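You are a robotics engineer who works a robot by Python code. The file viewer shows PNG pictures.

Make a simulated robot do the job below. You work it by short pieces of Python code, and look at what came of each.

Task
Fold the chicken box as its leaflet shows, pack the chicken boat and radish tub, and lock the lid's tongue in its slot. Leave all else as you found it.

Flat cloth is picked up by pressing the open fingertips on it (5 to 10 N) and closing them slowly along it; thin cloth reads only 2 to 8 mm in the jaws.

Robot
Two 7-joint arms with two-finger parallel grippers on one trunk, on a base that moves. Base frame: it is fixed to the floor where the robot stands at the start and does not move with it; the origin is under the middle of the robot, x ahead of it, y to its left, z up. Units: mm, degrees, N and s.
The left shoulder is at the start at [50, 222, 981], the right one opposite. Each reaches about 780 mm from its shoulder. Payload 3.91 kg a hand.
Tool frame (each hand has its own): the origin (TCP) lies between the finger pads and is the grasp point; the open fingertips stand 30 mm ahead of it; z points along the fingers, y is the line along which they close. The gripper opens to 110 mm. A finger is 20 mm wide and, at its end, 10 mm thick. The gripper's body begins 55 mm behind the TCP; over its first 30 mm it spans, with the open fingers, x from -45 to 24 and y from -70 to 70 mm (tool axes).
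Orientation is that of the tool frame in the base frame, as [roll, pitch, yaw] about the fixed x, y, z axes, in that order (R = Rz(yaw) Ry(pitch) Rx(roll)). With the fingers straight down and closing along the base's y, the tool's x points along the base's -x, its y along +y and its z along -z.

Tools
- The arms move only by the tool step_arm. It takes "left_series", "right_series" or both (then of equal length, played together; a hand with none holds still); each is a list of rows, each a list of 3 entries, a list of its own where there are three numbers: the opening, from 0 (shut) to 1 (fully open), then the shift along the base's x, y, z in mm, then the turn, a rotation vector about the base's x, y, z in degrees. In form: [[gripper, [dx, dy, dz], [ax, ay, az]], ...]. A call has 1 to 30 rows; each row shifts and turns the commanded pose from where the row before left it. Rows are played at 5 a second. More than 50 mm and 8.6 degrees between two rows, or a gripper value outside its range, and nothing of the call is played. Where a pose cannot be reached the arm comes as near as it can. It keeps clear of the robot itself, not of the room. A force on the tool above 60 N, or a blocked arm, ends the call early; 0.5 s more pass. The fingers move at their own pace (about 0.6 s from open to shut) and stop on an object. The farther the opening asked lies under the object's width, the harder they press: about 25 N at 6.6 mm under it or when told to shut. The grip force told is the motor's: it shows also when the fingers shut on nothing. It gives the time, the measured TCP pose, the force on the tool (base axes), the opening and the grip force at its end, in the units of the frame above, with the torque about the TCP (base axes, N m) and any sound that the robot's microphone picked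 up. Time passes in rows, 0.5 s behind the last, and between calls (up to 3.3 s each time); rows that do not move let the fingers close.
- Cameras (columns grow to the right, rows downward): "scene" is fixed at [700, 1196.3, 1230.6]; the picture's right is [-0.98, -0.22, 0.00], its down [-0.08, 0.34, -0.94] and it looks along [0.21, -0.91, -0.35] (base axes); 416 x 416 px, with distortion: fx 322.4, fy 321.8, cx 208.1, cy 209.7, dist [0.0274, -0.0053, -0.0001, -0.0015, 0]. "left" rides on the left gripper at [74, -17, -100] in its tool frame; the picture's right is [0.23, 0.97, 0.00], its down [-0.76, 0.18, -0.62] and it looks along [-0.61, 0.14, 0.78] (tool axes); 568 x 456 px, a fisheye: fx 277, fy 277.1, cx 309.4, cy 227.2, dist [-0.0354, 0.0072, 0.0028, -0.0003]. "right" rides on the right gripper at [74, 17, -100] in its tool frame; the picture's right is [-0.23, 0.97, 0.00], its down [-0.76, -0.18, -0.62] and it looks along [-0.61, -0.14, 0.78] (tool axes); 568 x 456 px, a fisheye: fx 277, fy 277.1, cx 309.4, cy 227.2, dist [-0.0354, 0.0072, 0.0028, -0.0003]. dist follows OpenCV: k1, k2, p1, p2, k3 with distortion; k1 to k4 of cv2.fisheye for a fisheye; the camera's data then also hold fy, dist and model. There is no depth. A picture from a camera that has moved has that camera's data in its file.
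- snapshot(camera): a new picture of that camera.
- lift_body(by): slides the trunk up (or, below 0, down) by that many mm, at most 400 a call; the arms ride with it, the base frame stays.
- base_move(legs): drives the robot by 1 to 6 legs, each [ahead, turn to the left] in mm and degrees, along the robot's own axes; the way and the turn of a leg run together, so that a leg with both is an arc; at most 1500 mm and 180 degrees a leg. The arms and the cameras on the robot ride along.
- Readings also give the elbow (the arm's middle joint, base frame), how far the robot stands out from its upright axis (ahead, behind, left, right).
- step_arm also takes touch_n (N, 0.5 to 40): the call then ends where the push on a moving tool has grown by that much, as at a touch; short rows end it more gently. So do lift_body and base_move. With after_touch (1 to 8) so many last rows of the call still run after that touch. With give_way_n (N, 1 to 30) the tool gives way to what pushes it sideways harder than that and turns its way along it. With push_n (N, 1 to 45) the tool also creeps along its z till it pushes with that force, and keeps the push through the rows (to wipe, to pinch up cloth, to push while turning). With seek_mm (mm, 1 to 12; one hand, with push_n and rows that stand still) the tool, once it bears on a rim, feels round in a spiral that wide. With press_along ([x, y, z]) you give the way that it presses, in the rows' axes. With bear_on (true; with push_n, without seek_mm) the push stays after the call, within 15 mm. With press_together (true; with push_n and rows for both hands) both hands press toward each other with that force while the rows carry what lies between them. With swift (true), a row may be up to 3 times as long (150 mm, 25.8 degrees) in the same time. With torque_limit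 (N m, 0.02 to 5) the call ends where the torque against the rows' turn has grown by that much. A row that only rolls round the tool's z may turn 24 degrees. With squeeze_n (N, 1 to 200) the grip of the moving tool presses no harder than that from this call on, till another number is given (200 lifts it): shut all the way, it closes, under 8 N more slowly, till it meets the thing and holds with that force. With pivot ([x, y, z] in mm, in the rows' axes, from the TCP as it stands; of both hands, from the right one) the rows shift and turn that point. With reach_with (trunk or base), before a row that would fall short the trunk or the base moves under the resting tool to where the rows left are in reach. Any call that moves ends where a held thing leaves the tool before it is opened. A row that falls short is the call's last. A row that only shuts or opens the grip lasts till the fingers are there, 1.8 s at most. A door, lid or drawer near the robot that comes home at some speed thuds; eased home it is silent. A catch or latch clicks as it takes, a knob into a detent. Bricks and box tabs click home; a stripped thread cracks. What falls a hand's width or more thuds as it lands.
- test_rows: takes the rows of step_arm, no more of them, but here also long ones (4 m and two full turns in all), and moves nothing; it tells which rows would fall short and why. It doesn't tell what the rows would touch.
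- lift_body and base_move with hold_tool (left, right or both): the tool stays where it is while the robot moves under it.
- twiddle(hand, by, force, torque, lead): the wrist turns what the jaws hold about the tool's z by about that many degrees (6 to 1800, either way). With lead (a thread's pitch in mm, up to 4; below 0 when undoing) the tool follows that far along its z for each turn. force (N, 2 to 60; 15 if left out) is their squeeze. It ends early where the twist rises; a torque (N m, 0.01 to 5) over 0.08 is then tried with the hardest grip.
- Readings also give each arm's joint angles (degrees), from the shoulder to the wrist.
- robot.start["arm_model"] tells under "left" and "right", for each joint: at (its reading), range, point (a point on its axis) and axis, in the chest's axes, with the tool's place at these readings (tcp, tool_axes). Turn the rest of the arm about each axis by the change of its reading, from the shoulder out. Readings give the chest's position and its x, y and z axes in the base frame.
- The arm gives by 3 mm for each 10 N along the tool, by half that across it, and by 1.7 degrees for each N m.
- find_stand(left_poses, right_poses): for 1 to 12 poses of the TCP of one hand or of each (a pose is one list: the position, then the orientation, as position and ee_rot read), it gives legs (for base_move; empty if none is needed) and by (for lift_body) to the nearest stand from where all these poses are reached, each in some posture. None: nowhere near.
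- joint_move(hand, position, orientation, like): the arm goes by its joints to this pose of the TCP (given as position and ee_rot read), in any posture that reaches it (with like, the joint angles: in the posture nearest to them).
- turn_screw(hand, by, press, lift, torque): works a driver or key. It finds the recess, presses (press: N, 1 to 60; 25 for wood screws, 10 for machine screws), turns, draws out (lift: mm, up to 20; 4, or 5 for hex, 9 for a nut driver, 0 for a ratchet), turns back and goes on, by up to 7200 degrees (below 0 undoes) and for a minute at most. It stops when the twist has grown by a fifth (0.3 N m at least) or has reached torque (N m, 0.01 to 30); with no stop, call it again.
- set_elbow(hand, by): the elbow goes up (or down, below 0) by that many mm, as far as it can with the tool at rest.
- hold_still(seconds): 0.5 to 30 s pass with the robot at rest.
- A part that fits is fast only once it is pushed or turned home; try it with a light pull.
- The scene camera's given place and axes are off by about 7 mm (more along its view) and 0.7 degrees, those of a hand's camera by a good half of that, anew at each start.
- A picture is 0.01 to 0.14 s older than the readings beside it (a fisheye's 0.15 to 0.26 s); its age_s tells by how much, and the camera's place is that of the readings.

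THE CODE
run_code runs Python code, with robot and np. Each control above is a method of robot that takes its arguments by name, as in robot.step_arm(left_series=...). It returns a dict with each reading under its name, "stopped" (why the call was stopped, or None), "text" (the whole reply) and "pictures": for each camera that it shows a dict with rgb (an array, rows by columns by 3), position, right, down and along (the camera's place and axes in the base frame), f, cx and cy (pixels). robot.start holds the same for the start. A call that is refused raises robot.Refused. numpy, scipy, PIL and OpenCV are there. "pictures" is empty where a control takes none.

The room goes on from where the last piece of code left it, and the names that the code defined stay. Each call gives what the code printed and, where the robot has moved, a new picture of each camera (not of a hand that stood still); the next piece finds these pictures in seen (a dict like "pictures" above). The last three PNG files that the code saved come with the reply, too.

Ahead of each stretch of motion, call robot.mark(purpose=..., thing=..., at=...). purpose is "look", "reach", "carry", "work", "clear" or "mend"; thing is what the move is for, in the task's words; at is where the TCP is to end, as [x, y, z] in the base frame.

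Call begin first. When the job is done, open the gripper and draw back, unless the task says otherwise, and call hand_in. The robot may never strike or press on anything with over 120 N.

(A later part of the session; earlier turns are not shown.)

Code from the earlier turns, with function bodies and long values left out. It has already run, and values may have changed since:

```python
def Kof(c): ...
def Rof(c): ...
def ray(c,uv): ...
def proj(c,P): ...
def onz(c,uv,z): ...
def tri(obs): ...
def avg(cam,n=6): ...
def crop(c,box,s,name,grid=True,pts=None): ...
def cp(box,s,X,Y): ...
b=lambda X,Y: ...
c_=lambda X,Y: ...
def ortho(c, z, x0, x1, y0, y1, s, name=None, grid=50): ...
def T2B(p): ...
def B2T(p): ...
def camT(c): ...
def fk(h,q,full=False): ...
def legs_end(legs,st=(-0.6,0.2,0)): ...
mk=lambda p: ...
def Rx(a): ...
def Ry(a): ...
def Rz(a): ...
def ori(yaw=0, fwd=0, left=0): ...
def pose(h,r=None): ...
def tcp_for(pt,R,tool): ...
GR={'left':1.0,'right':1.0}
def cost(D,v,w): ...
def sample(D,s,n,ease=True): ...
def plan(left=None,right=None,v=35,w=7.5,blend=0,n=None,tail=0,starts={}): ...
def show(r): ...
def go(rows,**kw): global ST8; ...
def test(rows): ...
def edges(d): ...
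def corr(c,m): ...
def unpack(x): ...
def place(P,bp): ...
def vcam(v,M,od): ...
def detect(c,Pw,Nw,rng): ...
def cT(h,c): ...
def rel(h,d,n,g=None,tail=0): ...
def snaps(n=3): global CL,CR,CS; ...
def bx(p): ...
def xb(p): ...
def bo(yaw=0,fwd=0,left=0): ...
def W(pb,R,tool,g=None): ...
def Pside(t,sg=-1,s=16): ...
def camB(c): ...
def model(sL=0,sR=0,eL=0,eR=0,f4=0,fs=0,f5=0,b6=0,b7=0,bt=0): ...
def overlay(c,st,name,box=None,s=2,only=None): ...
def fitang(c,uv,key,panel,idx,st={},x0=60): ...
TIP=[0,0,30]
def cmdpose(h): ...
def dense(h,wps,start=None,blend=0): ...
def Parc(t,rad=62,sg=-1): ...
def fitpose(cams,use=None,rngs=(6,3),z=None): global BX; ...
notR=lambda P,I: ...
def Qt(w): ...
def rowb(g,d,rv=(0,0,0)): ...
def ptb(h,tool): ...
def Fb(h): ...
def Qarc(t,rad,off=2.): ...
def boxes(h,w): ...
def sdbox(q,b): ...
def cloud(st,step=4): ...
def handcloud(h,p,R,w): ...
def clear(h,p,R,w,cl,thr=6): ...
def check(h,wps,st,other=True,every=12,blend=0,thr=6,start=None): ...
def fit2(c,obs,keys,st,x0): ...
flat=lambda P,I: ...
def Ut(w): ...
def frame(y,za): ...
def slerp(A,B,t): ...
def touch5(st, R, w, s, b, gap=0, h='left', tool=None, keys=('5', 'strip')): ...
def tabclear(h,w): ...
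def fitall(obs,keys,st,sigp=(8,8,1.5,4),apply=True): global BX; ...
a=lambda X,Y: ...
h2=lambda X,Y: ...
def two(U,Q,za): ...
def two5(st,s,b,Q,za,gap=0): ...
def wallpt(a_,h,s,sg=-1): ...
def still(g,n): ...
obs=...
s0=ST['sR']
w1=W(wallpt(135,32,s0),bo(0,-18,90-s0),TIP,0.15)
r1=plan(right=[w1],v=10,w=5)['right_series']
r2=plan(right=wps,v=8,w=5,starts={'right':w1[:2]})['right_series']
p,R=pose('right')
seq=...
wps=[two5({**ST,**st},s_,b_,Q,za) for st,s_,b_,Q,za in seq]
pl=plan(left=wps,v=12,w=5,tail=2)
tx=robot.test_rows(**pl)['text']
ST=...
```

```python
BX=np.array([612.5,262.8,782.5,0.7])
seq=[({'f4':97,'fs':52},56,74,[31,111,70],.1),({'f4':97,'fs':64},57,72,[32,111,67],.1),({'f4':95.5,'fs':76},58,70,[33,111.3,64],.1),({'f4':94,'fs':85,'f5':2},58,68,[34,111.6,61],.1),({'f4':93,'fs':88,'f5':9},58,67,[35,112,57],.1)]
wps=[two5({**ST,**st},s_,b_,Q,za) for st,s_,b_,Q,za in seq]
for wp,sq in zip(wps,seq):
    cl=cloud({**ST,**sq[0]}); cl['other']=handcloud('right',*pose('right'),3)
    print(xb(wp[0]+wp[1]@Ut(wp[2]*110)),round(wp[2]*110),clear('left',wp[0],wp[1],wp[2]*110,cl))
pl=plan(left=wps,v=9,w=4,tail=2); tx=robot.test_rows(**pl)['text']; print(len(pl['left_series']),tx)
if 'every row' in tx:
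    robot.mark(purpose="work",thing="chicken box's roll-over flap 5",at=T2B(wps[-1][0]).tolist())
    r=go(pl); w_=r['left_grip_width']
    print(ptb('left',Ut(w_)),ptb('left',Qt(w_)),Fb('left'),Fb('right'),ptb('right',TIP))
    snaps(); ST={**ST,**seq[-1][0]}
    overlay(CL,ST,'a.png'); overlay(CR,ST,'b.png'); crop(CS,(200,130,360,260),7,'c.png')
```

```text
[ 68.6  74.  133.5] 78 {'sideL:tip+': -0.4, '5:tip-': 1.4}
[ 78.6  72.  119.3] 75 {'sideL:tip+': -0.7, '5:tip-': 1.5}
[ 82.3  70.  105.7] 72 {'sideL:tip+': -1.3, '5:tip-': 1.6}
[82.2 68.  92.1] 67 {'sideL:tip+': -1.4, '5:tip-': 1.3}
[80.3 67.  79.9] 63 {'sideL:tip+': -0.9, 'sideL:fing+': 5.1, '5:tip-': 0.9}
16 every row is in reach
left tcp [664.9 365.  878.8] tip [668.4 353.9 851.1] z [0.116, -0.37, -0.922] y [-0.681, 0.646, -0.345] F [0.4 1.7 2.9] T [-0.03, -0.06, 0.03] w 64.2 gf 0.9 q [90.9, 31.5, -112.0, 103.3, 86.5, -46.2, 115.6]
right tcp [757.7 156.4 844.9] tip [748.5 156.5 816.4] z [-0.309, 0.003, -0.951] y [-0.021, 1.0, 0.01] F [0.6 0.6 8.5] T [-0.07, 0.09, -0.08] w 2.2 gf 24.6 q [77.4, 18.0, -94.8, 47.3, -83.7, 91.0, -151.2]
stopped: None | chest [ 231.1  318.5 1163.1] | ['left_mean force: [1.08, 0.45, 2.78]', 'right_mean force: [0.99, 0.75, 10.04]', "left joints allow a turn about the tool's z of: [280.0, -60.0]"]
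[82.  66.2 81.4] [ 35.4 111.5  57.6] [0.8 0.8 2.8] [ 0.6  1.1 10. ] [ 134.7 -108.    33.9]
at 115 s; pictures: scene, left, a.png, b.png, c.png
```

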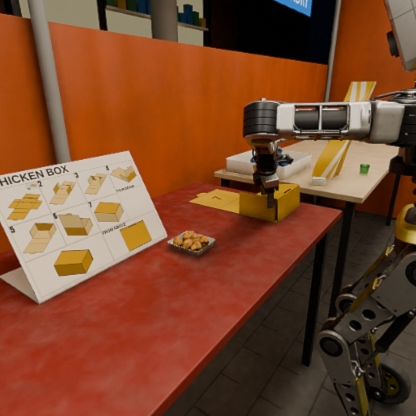

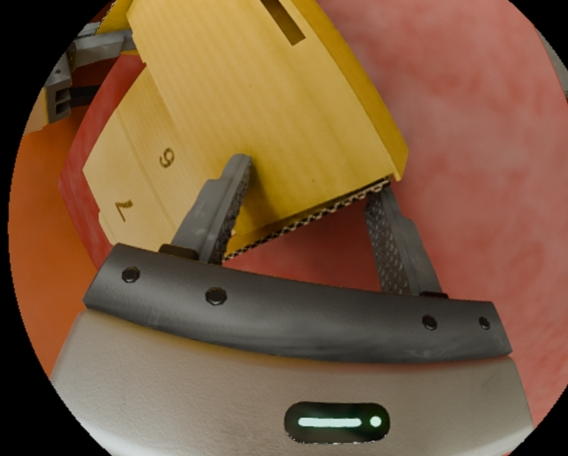

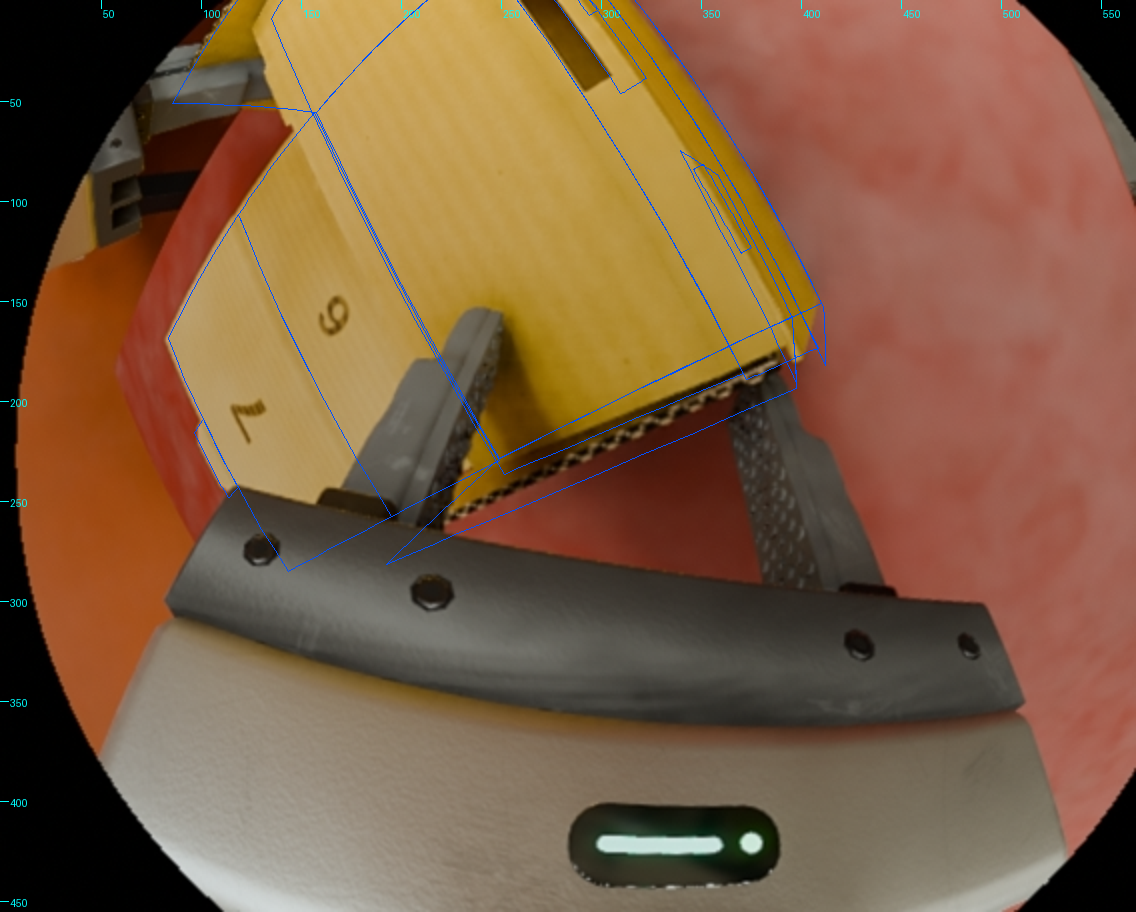

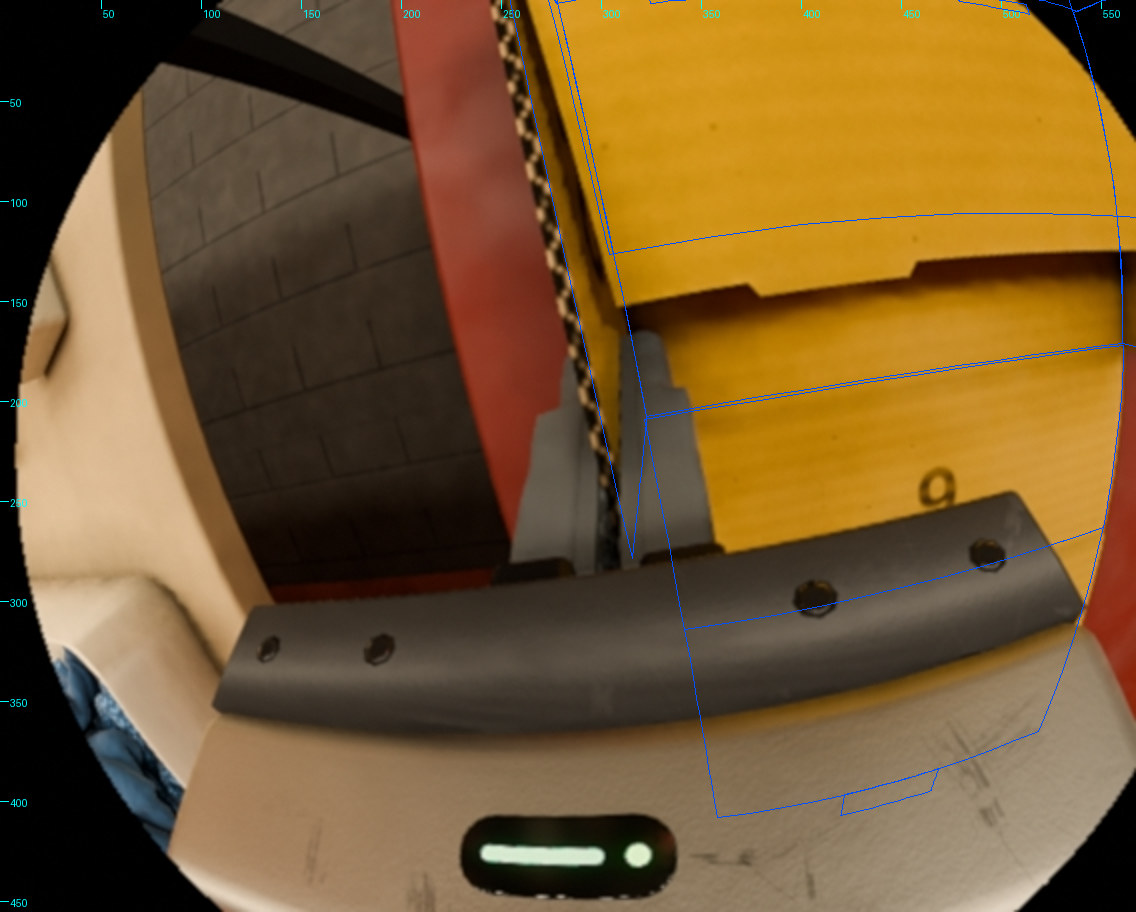

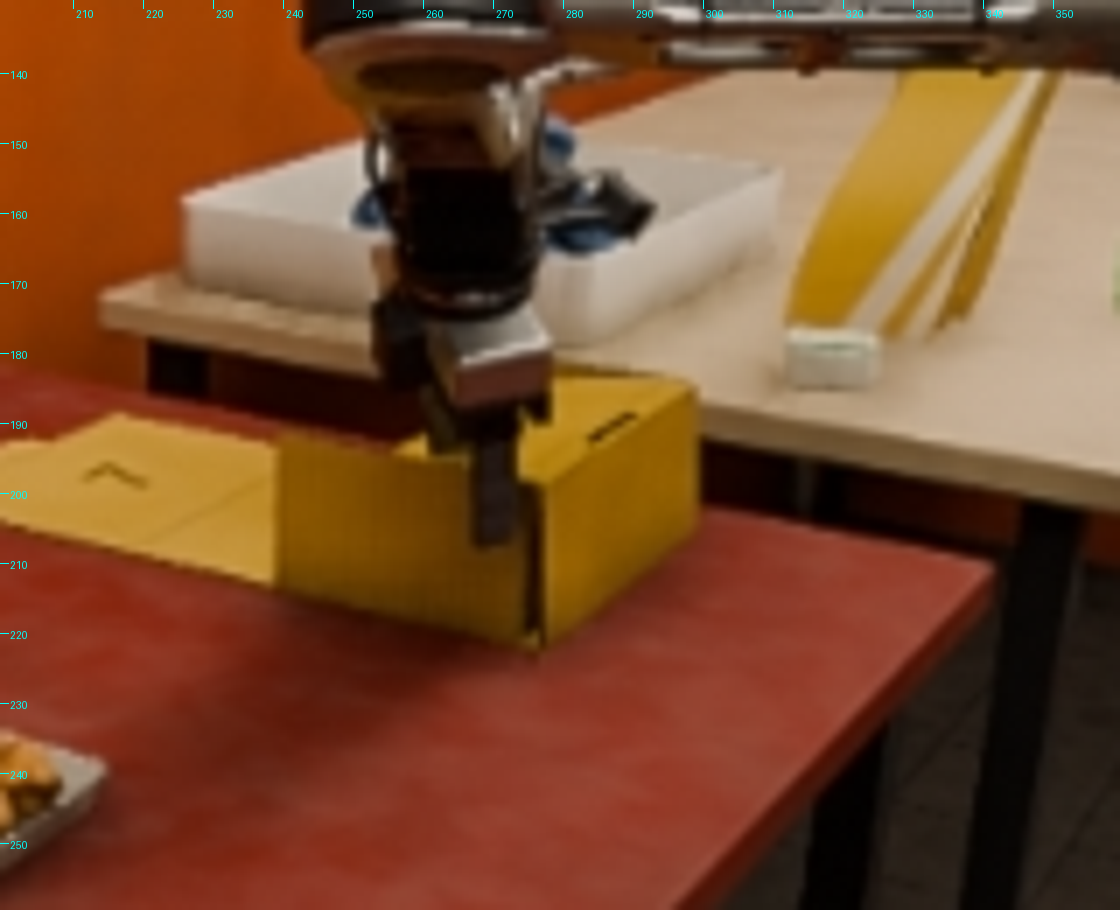

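```python
wps=[two([78,66,86],[35,112,58],.1),two([71,66,87],[35,112,58],.1),two([71.5,66,80],[35,112,56],.1),two([71,66,71],[35,112.5,52],.1)]
pl=plan(left=wps,v=6,w=3,tail=2); tx=robot.test_rows(**pl)['text']; print(len(pl['left_series']),tx)
robot.mark(purpose="work",thing="chicken box's roll-over flap 5",at=T2B(wps[-1][0]).tolist())
r=go(pl); w_=r['left_grip_width']
print(ptb('left',Ut(w_)),ptb('left',Qt(w_)),Fb('left'),Fb('right'),ptb('right',TIP))
snaps(); ST={**ST,'f4':90,'fs':95,'f5':12,'sL':89}
overlay(CL,ST,'a.png'); overlay(CR,ST,'b.png'); crop(CS,(220,150,320,240),10,'c.png')
```

```text
11 every row is in reach
left tcp [657.3 365.4 873.7] tip [660.3 356.1 845.3] z [0.098, -0.31, -0.946] y [-0.591, 0.747, -0.306] F [-0.5  0.7  5. ] T [-0.16, -0.03, -0.01] w 58.1 gf 0.2 q [91.0, 29.1, -112.3, 102.8, 85.7, -49.5, 110.7]
right tcp [757.7 156.  844.9] tip [748.4 156.1 816.4] z [-0.308, 0.003, -0.952] y [-0.021, 1.0, 0.01] F [0.2 1.  8.3] T [-0.01, 0.14, -0.05] w 2.2 gf 24.6 q [77.4, 18.0, -94.8, 47.3, -83.6, 90.9, -151.3]
stopped: None | chest [ 231.   318.4 1163.1] | ['left_mean force: [0.35, 1.3, 4.95]', 'right_mean force: [0.97, -0.01, 8.94]', "left joints allow a turn about the tool's z of: [280.0, -60.0]"]
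[68.7 67.  73.2] [ 32.  114.6  53.9] [-0.2  1.3  5. ] [0.9 0.4 8.9] [ 134.6 -108.3   33.9]
at 117 s; pictures: scene, left, a.png, b.png, c.png
```

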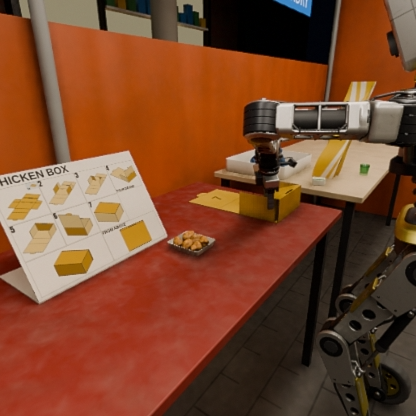

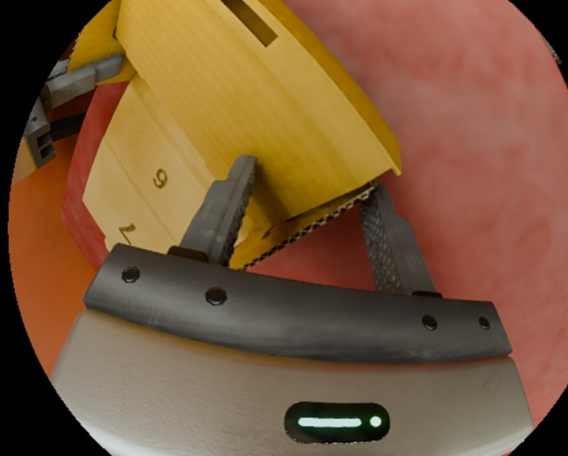

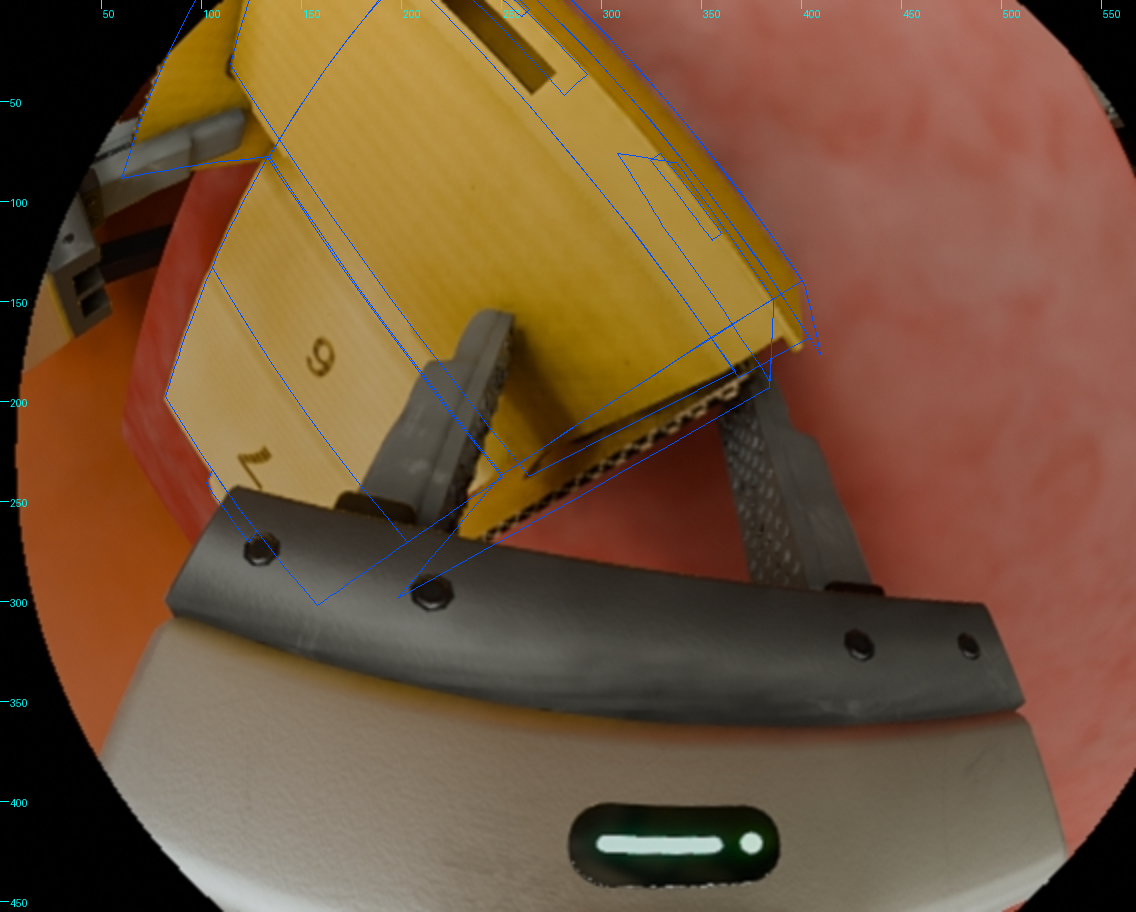

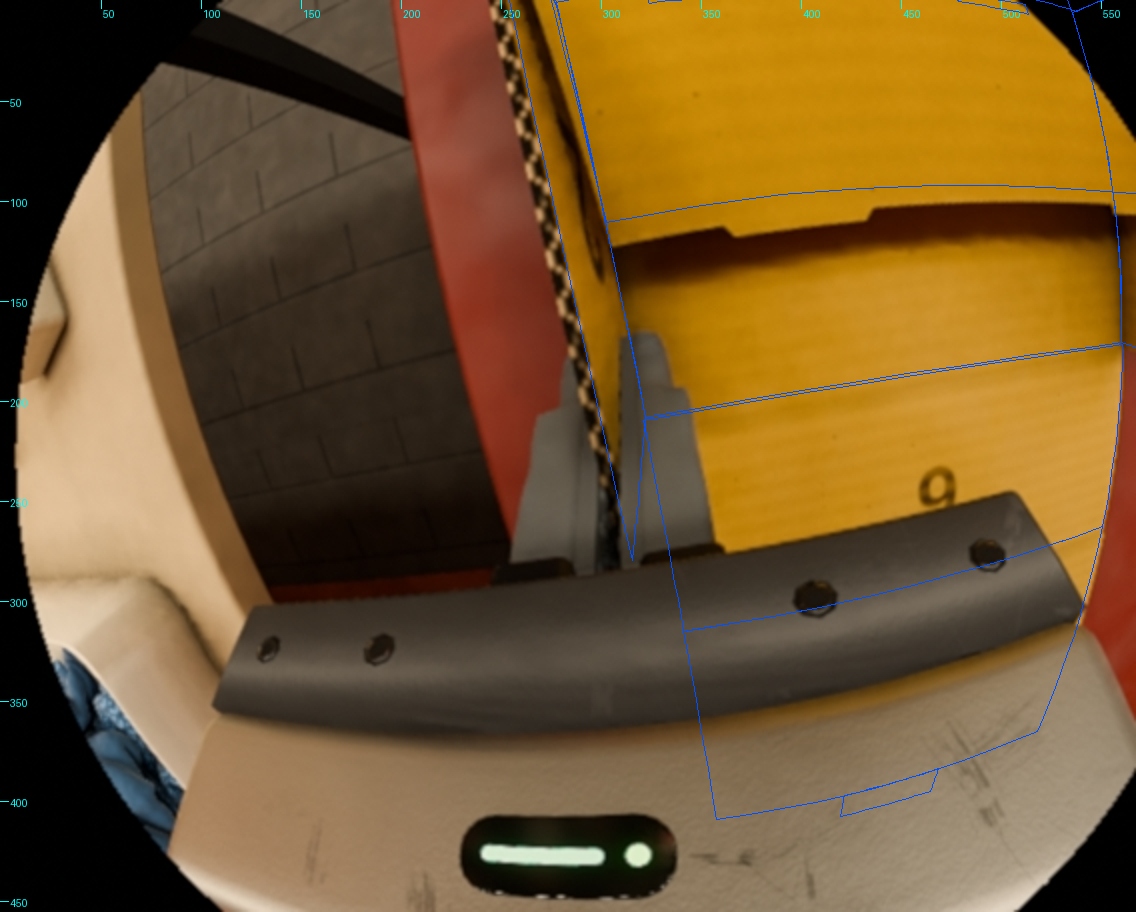

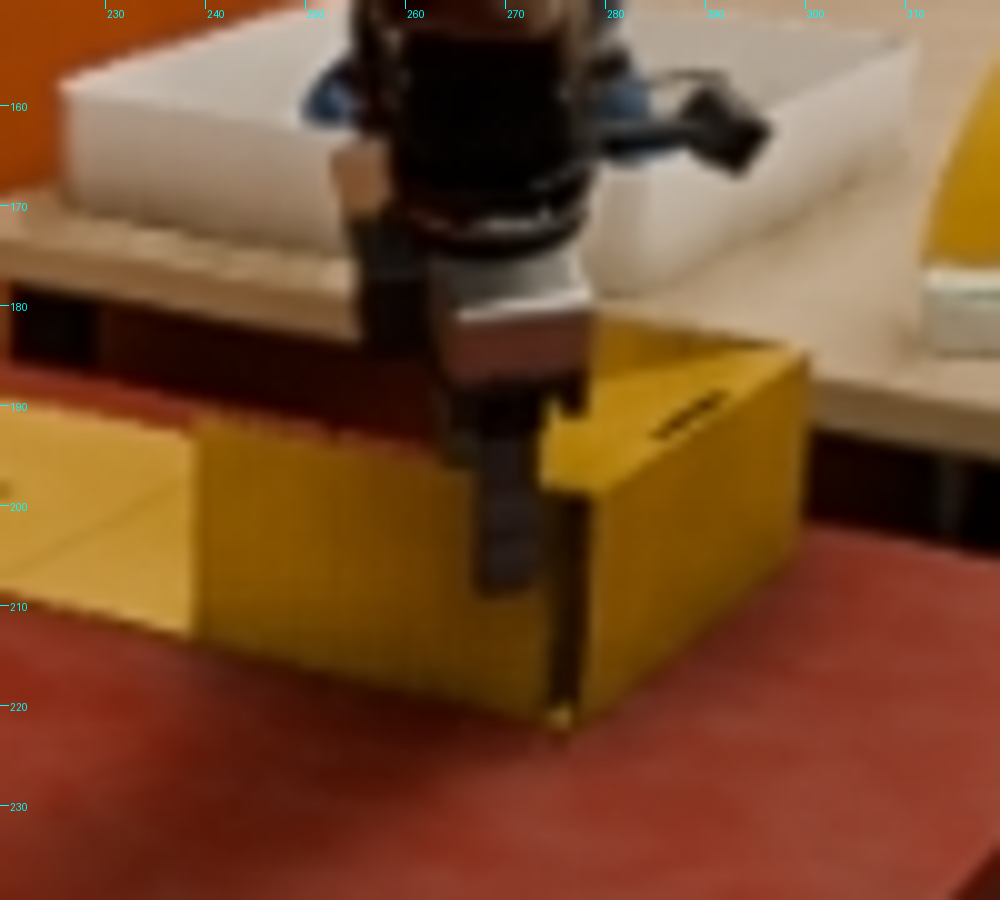

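```python
ST={**ST,'f4':92.5,'fs':92,'f5':13}
RS=bo(-90,0,0); bR=-58
def strad(beta,near=-4,rad=62,dz=0):
    c,s_=np.cos(np.radians(beta)),np.sin(np.radians(beta))
    Fa=17+rad*c+1.4*s_; z=86-rad*s_+1.4*c+dz
    return W([(Fa+near)/2,bR,z],RS,TIP,(Fa-near)/110)
p,R=pose('right')
rw=[(p-R[:,2]*4,R,0.2),(p-R[:,2]*66,R,0.25),W([110,-100,125],bo(-40,-8,3),TIP,0.5),W([45,-64,112],bo(-88,0,0),TIP,0.73),strad(12,dz=6)]
check('right',rw,ST,blend=12,thr=8,every=10)
GR['right']=0.2
pr=plan(right=rw[1:],v=22,w=8,blend=12); GR['right']=0
pr['right_series']=still(0.2,2)+pr['right_series']
test(pr)
cl={'other':handcloud('left',*pose('left'),58)}
for be in (12,25,35): w=strad(be); print(be,clear('right',w[0],w[1],w[2]*110,cl,30))
```

```text
0 / 462 [ 134.  -108.4   30.8] {'sideR:tip+': -1.4, 'sideR:fing+': -1.1, 'sideR:tip-': 1.0, 'sideR:fing-': 0.7}
450 / 462 [ 39.6 -60.   91. ] {'4:tip-': 6.3, 'strip:tip-': 6.3}
460 / 462 [ 37.2 -58.2  81.4] {'4:tip-': 7.3, 'strip:tip-': 7.5}
461 / 462 [ 37.  -58.   80.5] {'4:tip-': 7.5, 'strip:tip-': 7.8}
{'right_series': 19} every row is in reach
12 {'other:cam': 21.6}
25 {'other:cam': 17.8}
35 {'other:cam': 15.4}
at 117 s; pictures: scene
```

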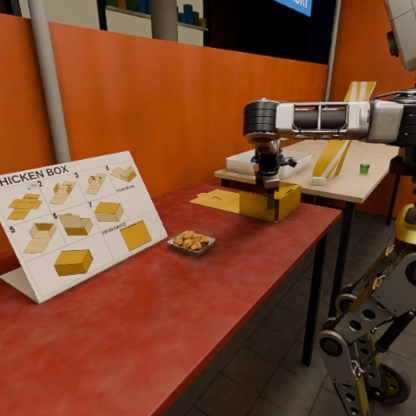

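```python
robot.mark(purpose="reach",thing="chicken box's roll-over flap 5",at=T2B(rw[-1][0]).tolist())
r=go(pr)
print(ptb('left',Ut(58)),Fb('left'),Fb('right'),ptb('right',TIP))
snaps()
overlay(CL,ST,'a.png'); overlay(CR,ST,'b.png'); crop(CS,(220,130,320,240),9,'c.png')
```

```text
left tcp [658.8 365.  873.4] tip [661.6 355.7 845. ] z [0.094, -0.31, -0.946] y [-0.592, 0.747, -0.304] F [1.4 0.6 4.2] T [-0.16, -0.04, 0.02] w 58.2 gf 0.4 q [90.8, 29.0, -112.4, 102.6, 85.5, -49.4, 110.7]
right tcp [648.1 205.6 892.4] tip [648.1 205.6 862.4] z [0.002, 0.0, -1.0] y [1.0, 0.014, 0.002] F [ 0.1 -0.7  0. ] T [-0.01, -0.03, 0.02] w 80.3 gf 0.0 q [83.5, 35.7, -97.5, 105.2, -98.3, 80.4, -19.3]
stopped: None | chest [ 231.1  317.9 1163.6] | ["right joints allow a turn about the tool's z of: [190.0, -150.0]"]
[70.  66.6 72.8] [1.4 0.6 4.2] [ 0.1 -0.7  0. ] [ 34.9 -57.7  79.9]
at 121 s; pictures: scene, right, a.png, b.png, c.png
```

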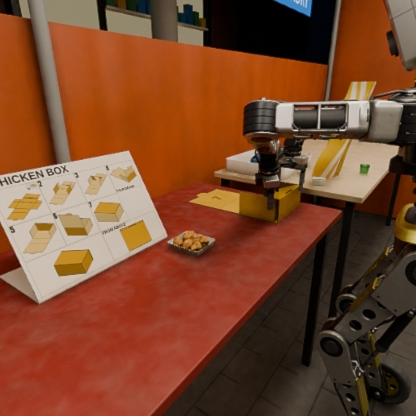

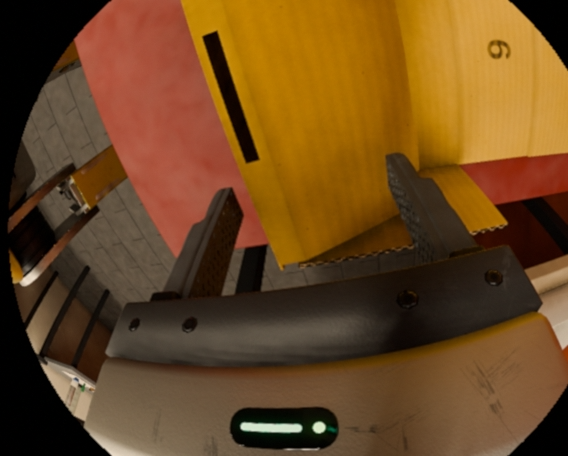

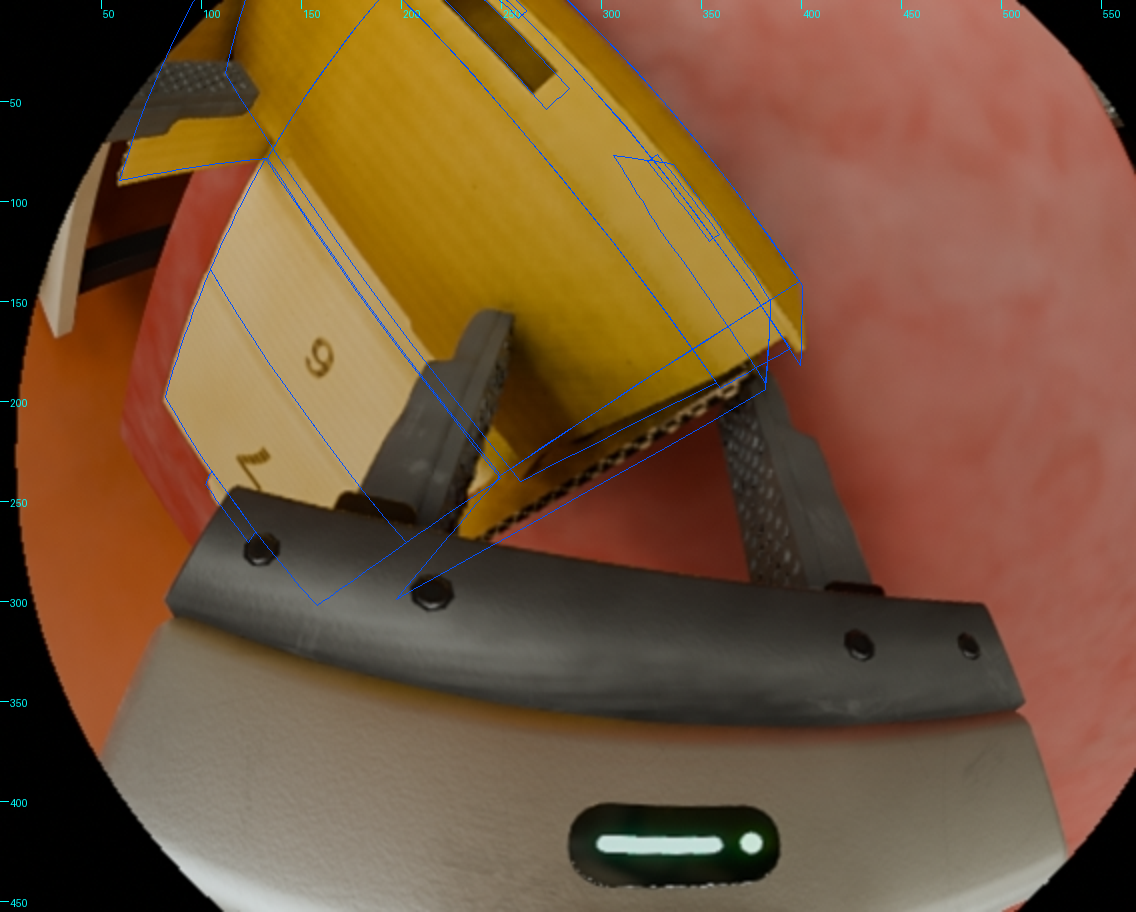

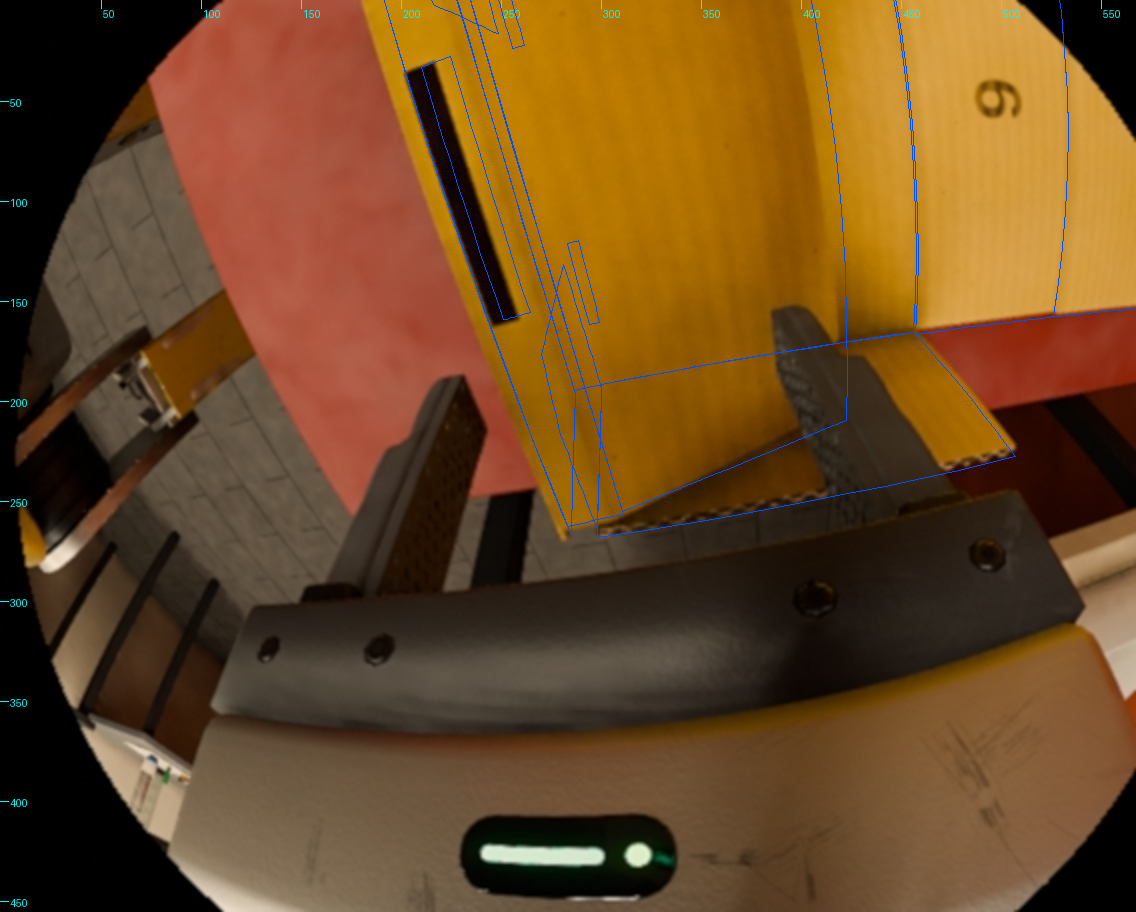

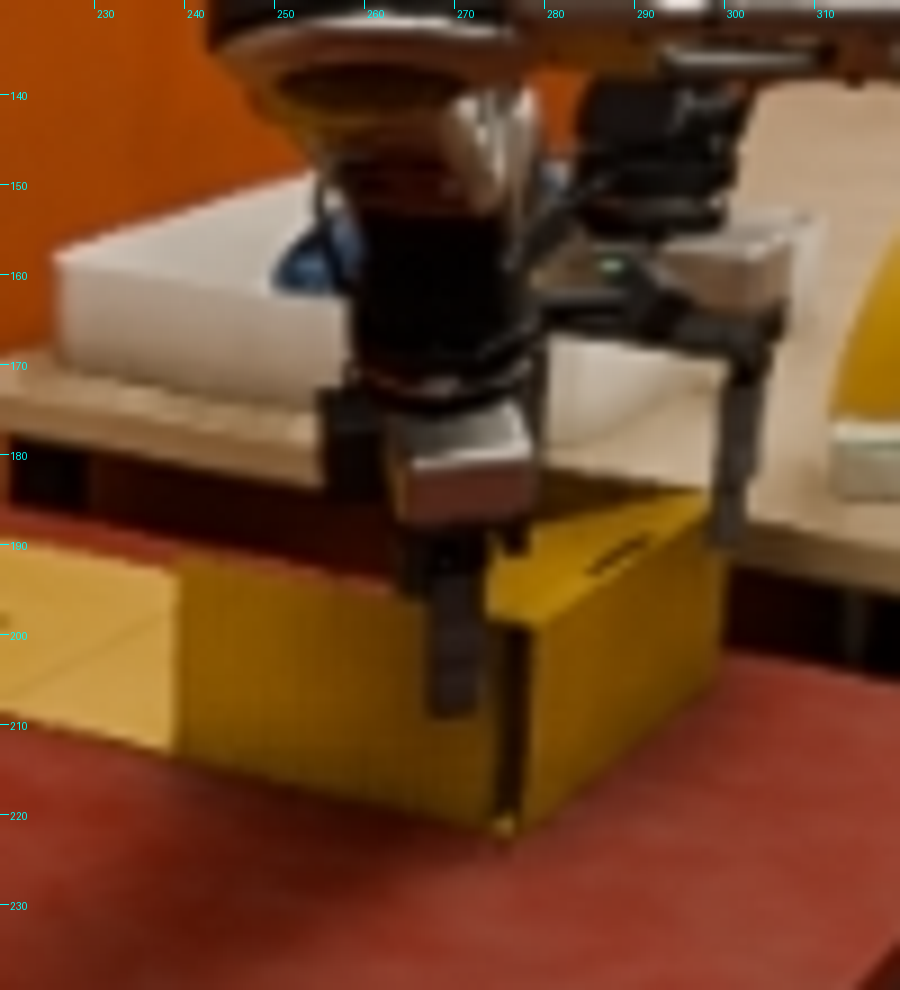

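```python
cl={'other':handcloud('left',*pose('left'),58)}
wps=[strad(be,near=-4+1.5*(be-12)/78) for be in np.linspace(18,88,15)]
print([clear('right',w[0],w[1],w[2]*110,cl,14) for w in wps[::2]])
pr=plan(right=wps,v=6,w=5,tail=2); test(pr)
robot.mark(purpose="work",thing="chicken box's roll-over flap 5",at=T2B(wps[-1][0]).tolist())
r=go(pr)
print(Fb('left'),Fb('right'),ptb('right',TIP))
snaps(); ST={**ST,'f4':90,'fs':90,'f5':88,'eL':80,'eR':80}
overlay(CL,ST,'a.png'); overlay(CR,ST,'b.png'); crop(CS,(220,130,320,240),9,'c.png')
```

```text
[{}, {}, {}, {}, {}, {}, {}, {}]
{'right_series': 15} every row is in reach
left tcp [657.8 364.9 870.9] tip [660.6 355.8 842.5] z [0.092, -0.305, -0.948] y [-0.592, 0.749, -0.299] F [-0.2  0.2  0. ] T [0.03, -0.02, -0.02] w 58.1 gf 0.6 q [90.7, 28.8, -112.5, 102.4, 85.6, -49.6, 110.7]
right tcp [624.9 205.  837.1] tip [625.4 205.1 807.1] z [0.014, 0.004, -1.0] y [1.0, 0.016, 0.014] F [2.3 0.1 5.3] T [0.03, -0.29, -0.03] w 24.4 gf 4.8 q [77.2, 36.3, -101.2, 107.6, -106.7, 75.1, -15.3]
stopped: None | chest [ 231.2  318.  1163.3] | ['left_mean force: [-0.02, 0.6, 0.29]', 'right_mean force: [2.65, -1.88, 12.28]', "right joints allow a turn about the tool's z of: [190.0, -160.0]"]
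[-0.2  0.5  0.3] [ 3.2 -0.8 12.3] [ 12.1 -57.9  24.6]
at 125 s; pictures: scene, right, a.png, b.png, c.png
```

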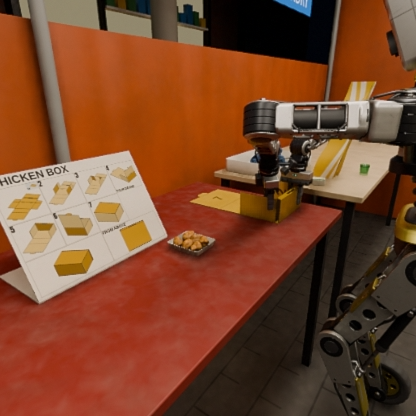

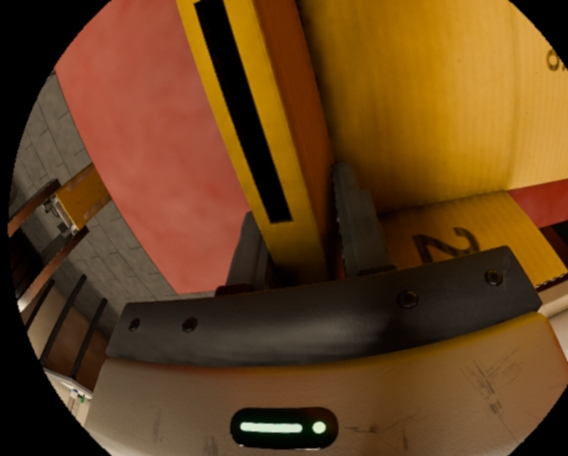

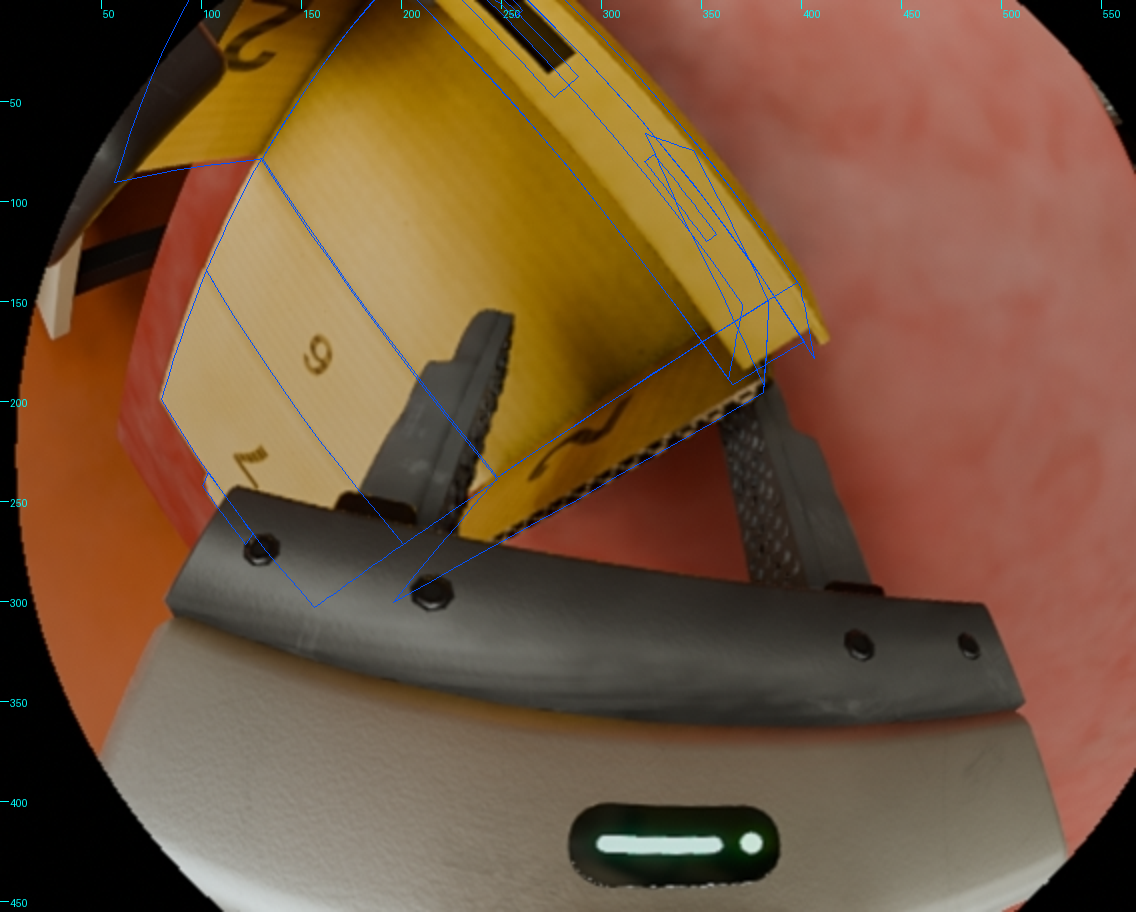

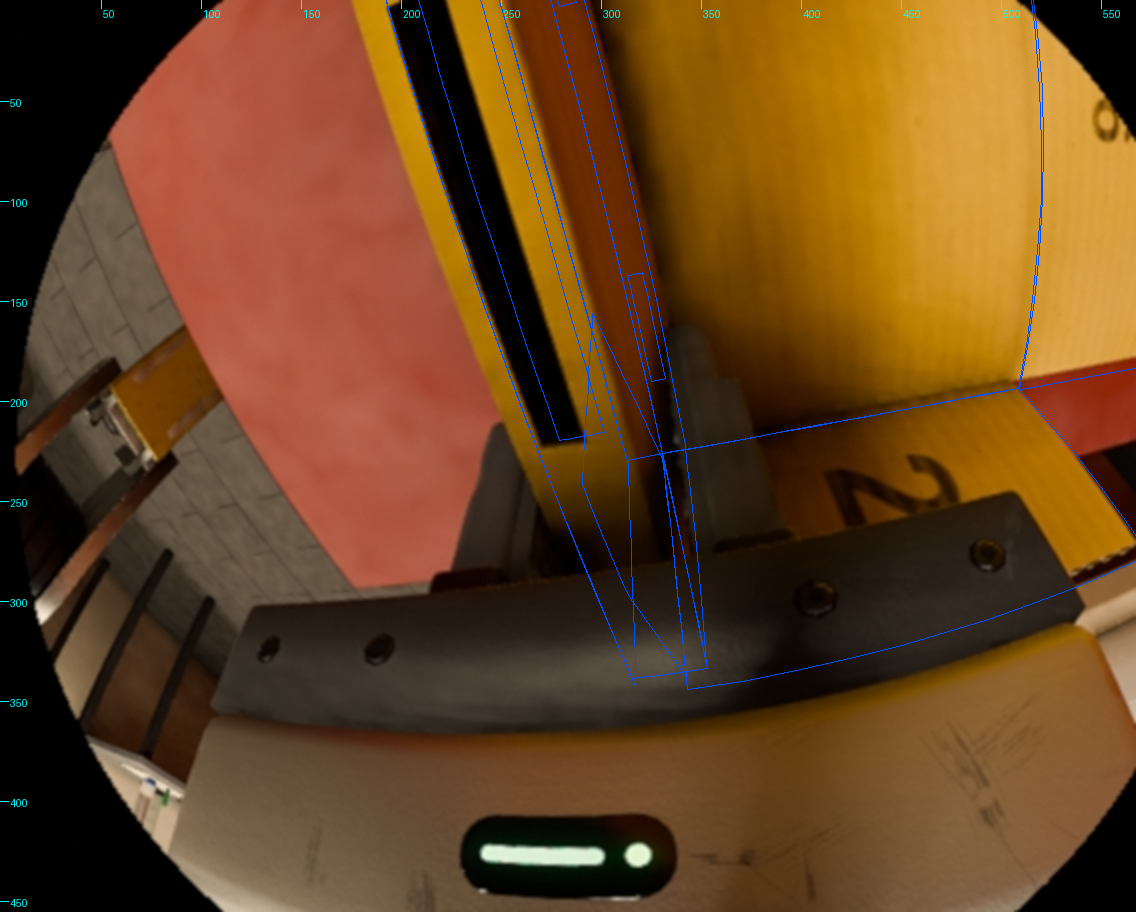

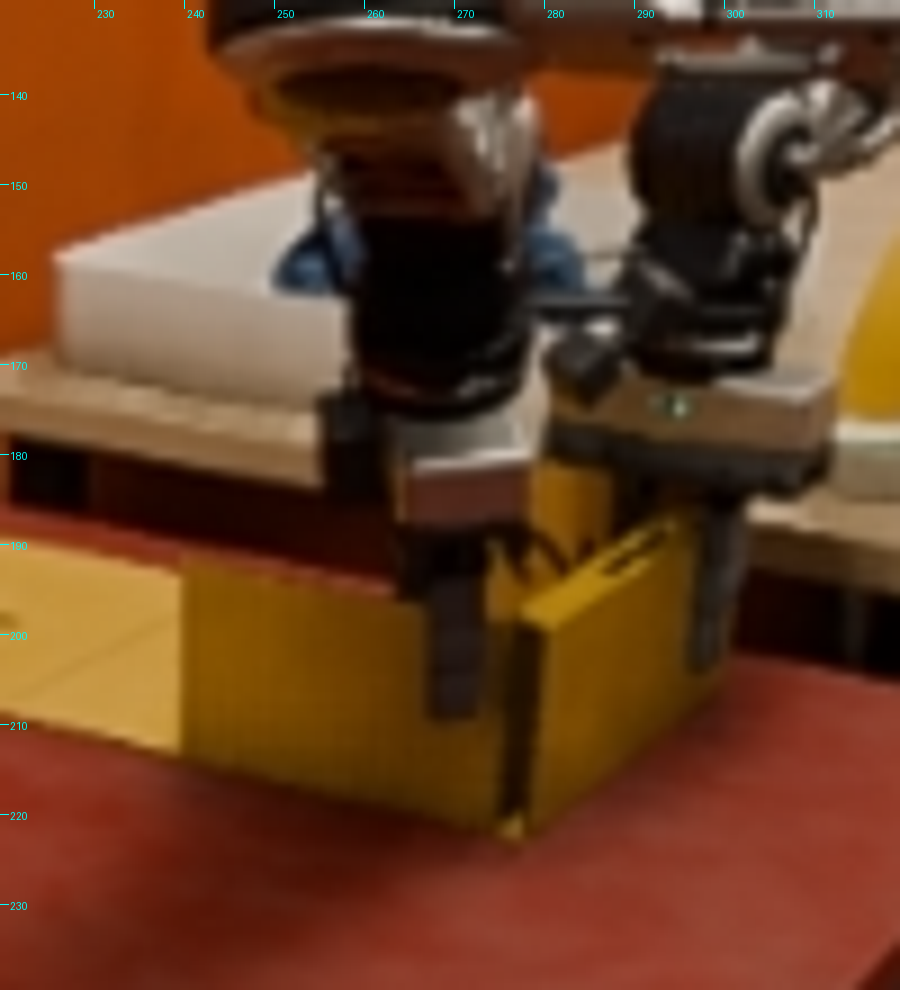

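```python
robot.mark(purpose="work",thing="chicken box's roll-over flap 5",at=T2B(bx([9,-58,55])).tolist())
r=go(dict(right_series=[rowb(0.17,[-1,0,0.5]),rowb(0.13,[-1,0,0.5]),rowb(0.09,[0,0,0])]+still(0.09,3)))
print(r['text'])
print(Fb('left'),Fb('right'),ptb('right',TIP))
snaps()
overlay(CL,ST,'a.png'); overlay(CR,ST,'b.png'); crop(CS,(220,130,320,240),9,'c.png')
```

```text
left tcp [658.  364.7 871.2] tip [660.8 355.5 842.8] z [0.093, -0.307, -0.947] y [-0.591, 0.748, -0.3] F [-0.7  0.2  0. ] T [-0.01, 0.01, 0.0] w 58.2 gf 0.1 q [90.7, 28.8, -112.5, 102.4, 85.5, -49.6, 110.7]
right tcp [621.2 204.7 836.9] tip [621.3 204.7 806.9] z [0.005, 0.002, -1.0] y [1.0, 0.016, 0.005] F [ 0.7 -0.1  2.8] T [-0.1, -0.12, 0.05] w 17.9 gf 23.2 q [77.1, 36.3, -101.3, 107.7, -106.4, 75.3, -15.3]
stopped: None | chest [ 231.3  318.  1163.5] | ['left_mean force: [-0.09, 0.63, 0.23]', 'right_mean force: [1.06, -0.18, 2.79]', "right joints allow a turn about the tool's z of: [190.0, -160.0]"]
clock: 126.3
left_position: [747.5, 85.1, 871.2]
left_ee_rot: [-162.4, -6.4, -166.2]
left_force: [-0.6, 0.5, 0.0]
left_mean force: [-0.09, 0.63, 0.23]
left_torque: [-0.01, 0.01, 0.0]
left_grip_width: 58.2
left_gripper_force: 0.1
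left_joint angles: [90.7, 28.8, -112.5, 102.4, 85.5, -49.6, 110.7]
left_elbow: [762.1, 412.5, 1158.2]
right_position: [652.2, -48.6, 836.9]
right_ee_rot: [179.7, -0.1, 68.4]
right_force: [0.6, -0.4, 2.8]
right_mean force: [1.06, -0.18, 2.79]
right_torque: [-0.14, -0.07, 0.05]
right_grip_width: 17.9
right_gripper_force: 23.2
right_joint angles: [77.1, 36.3, -101.3, 107.7, -106.4, 75.3, -15.3]
right_elbow: [470.3, -260.1, 1104.6]
right joints allow a turn about the tool's z of: [190.0, -160.0]
trunk travel left (down, up): [-405.0, 78.0]
robot x, y, heading: [335.3, 208.4, -21.7]
stands out: [475.0, 293.0, 416.0, 445.0]
chest position: [335.4, 205.3, 1163.5]
chest axes: [[0.9303, -0.3669, 0.0001], [0.3669, 0.9303, -0.0001], [0.0, 0.0002, 1.0]]
[-0.3  0.6  0.2] [1.1 0.2 2.8] [  8.1 -58.2  24.4]
at 126 s; pictures: scene, right, a.png, b.png, c.png
```

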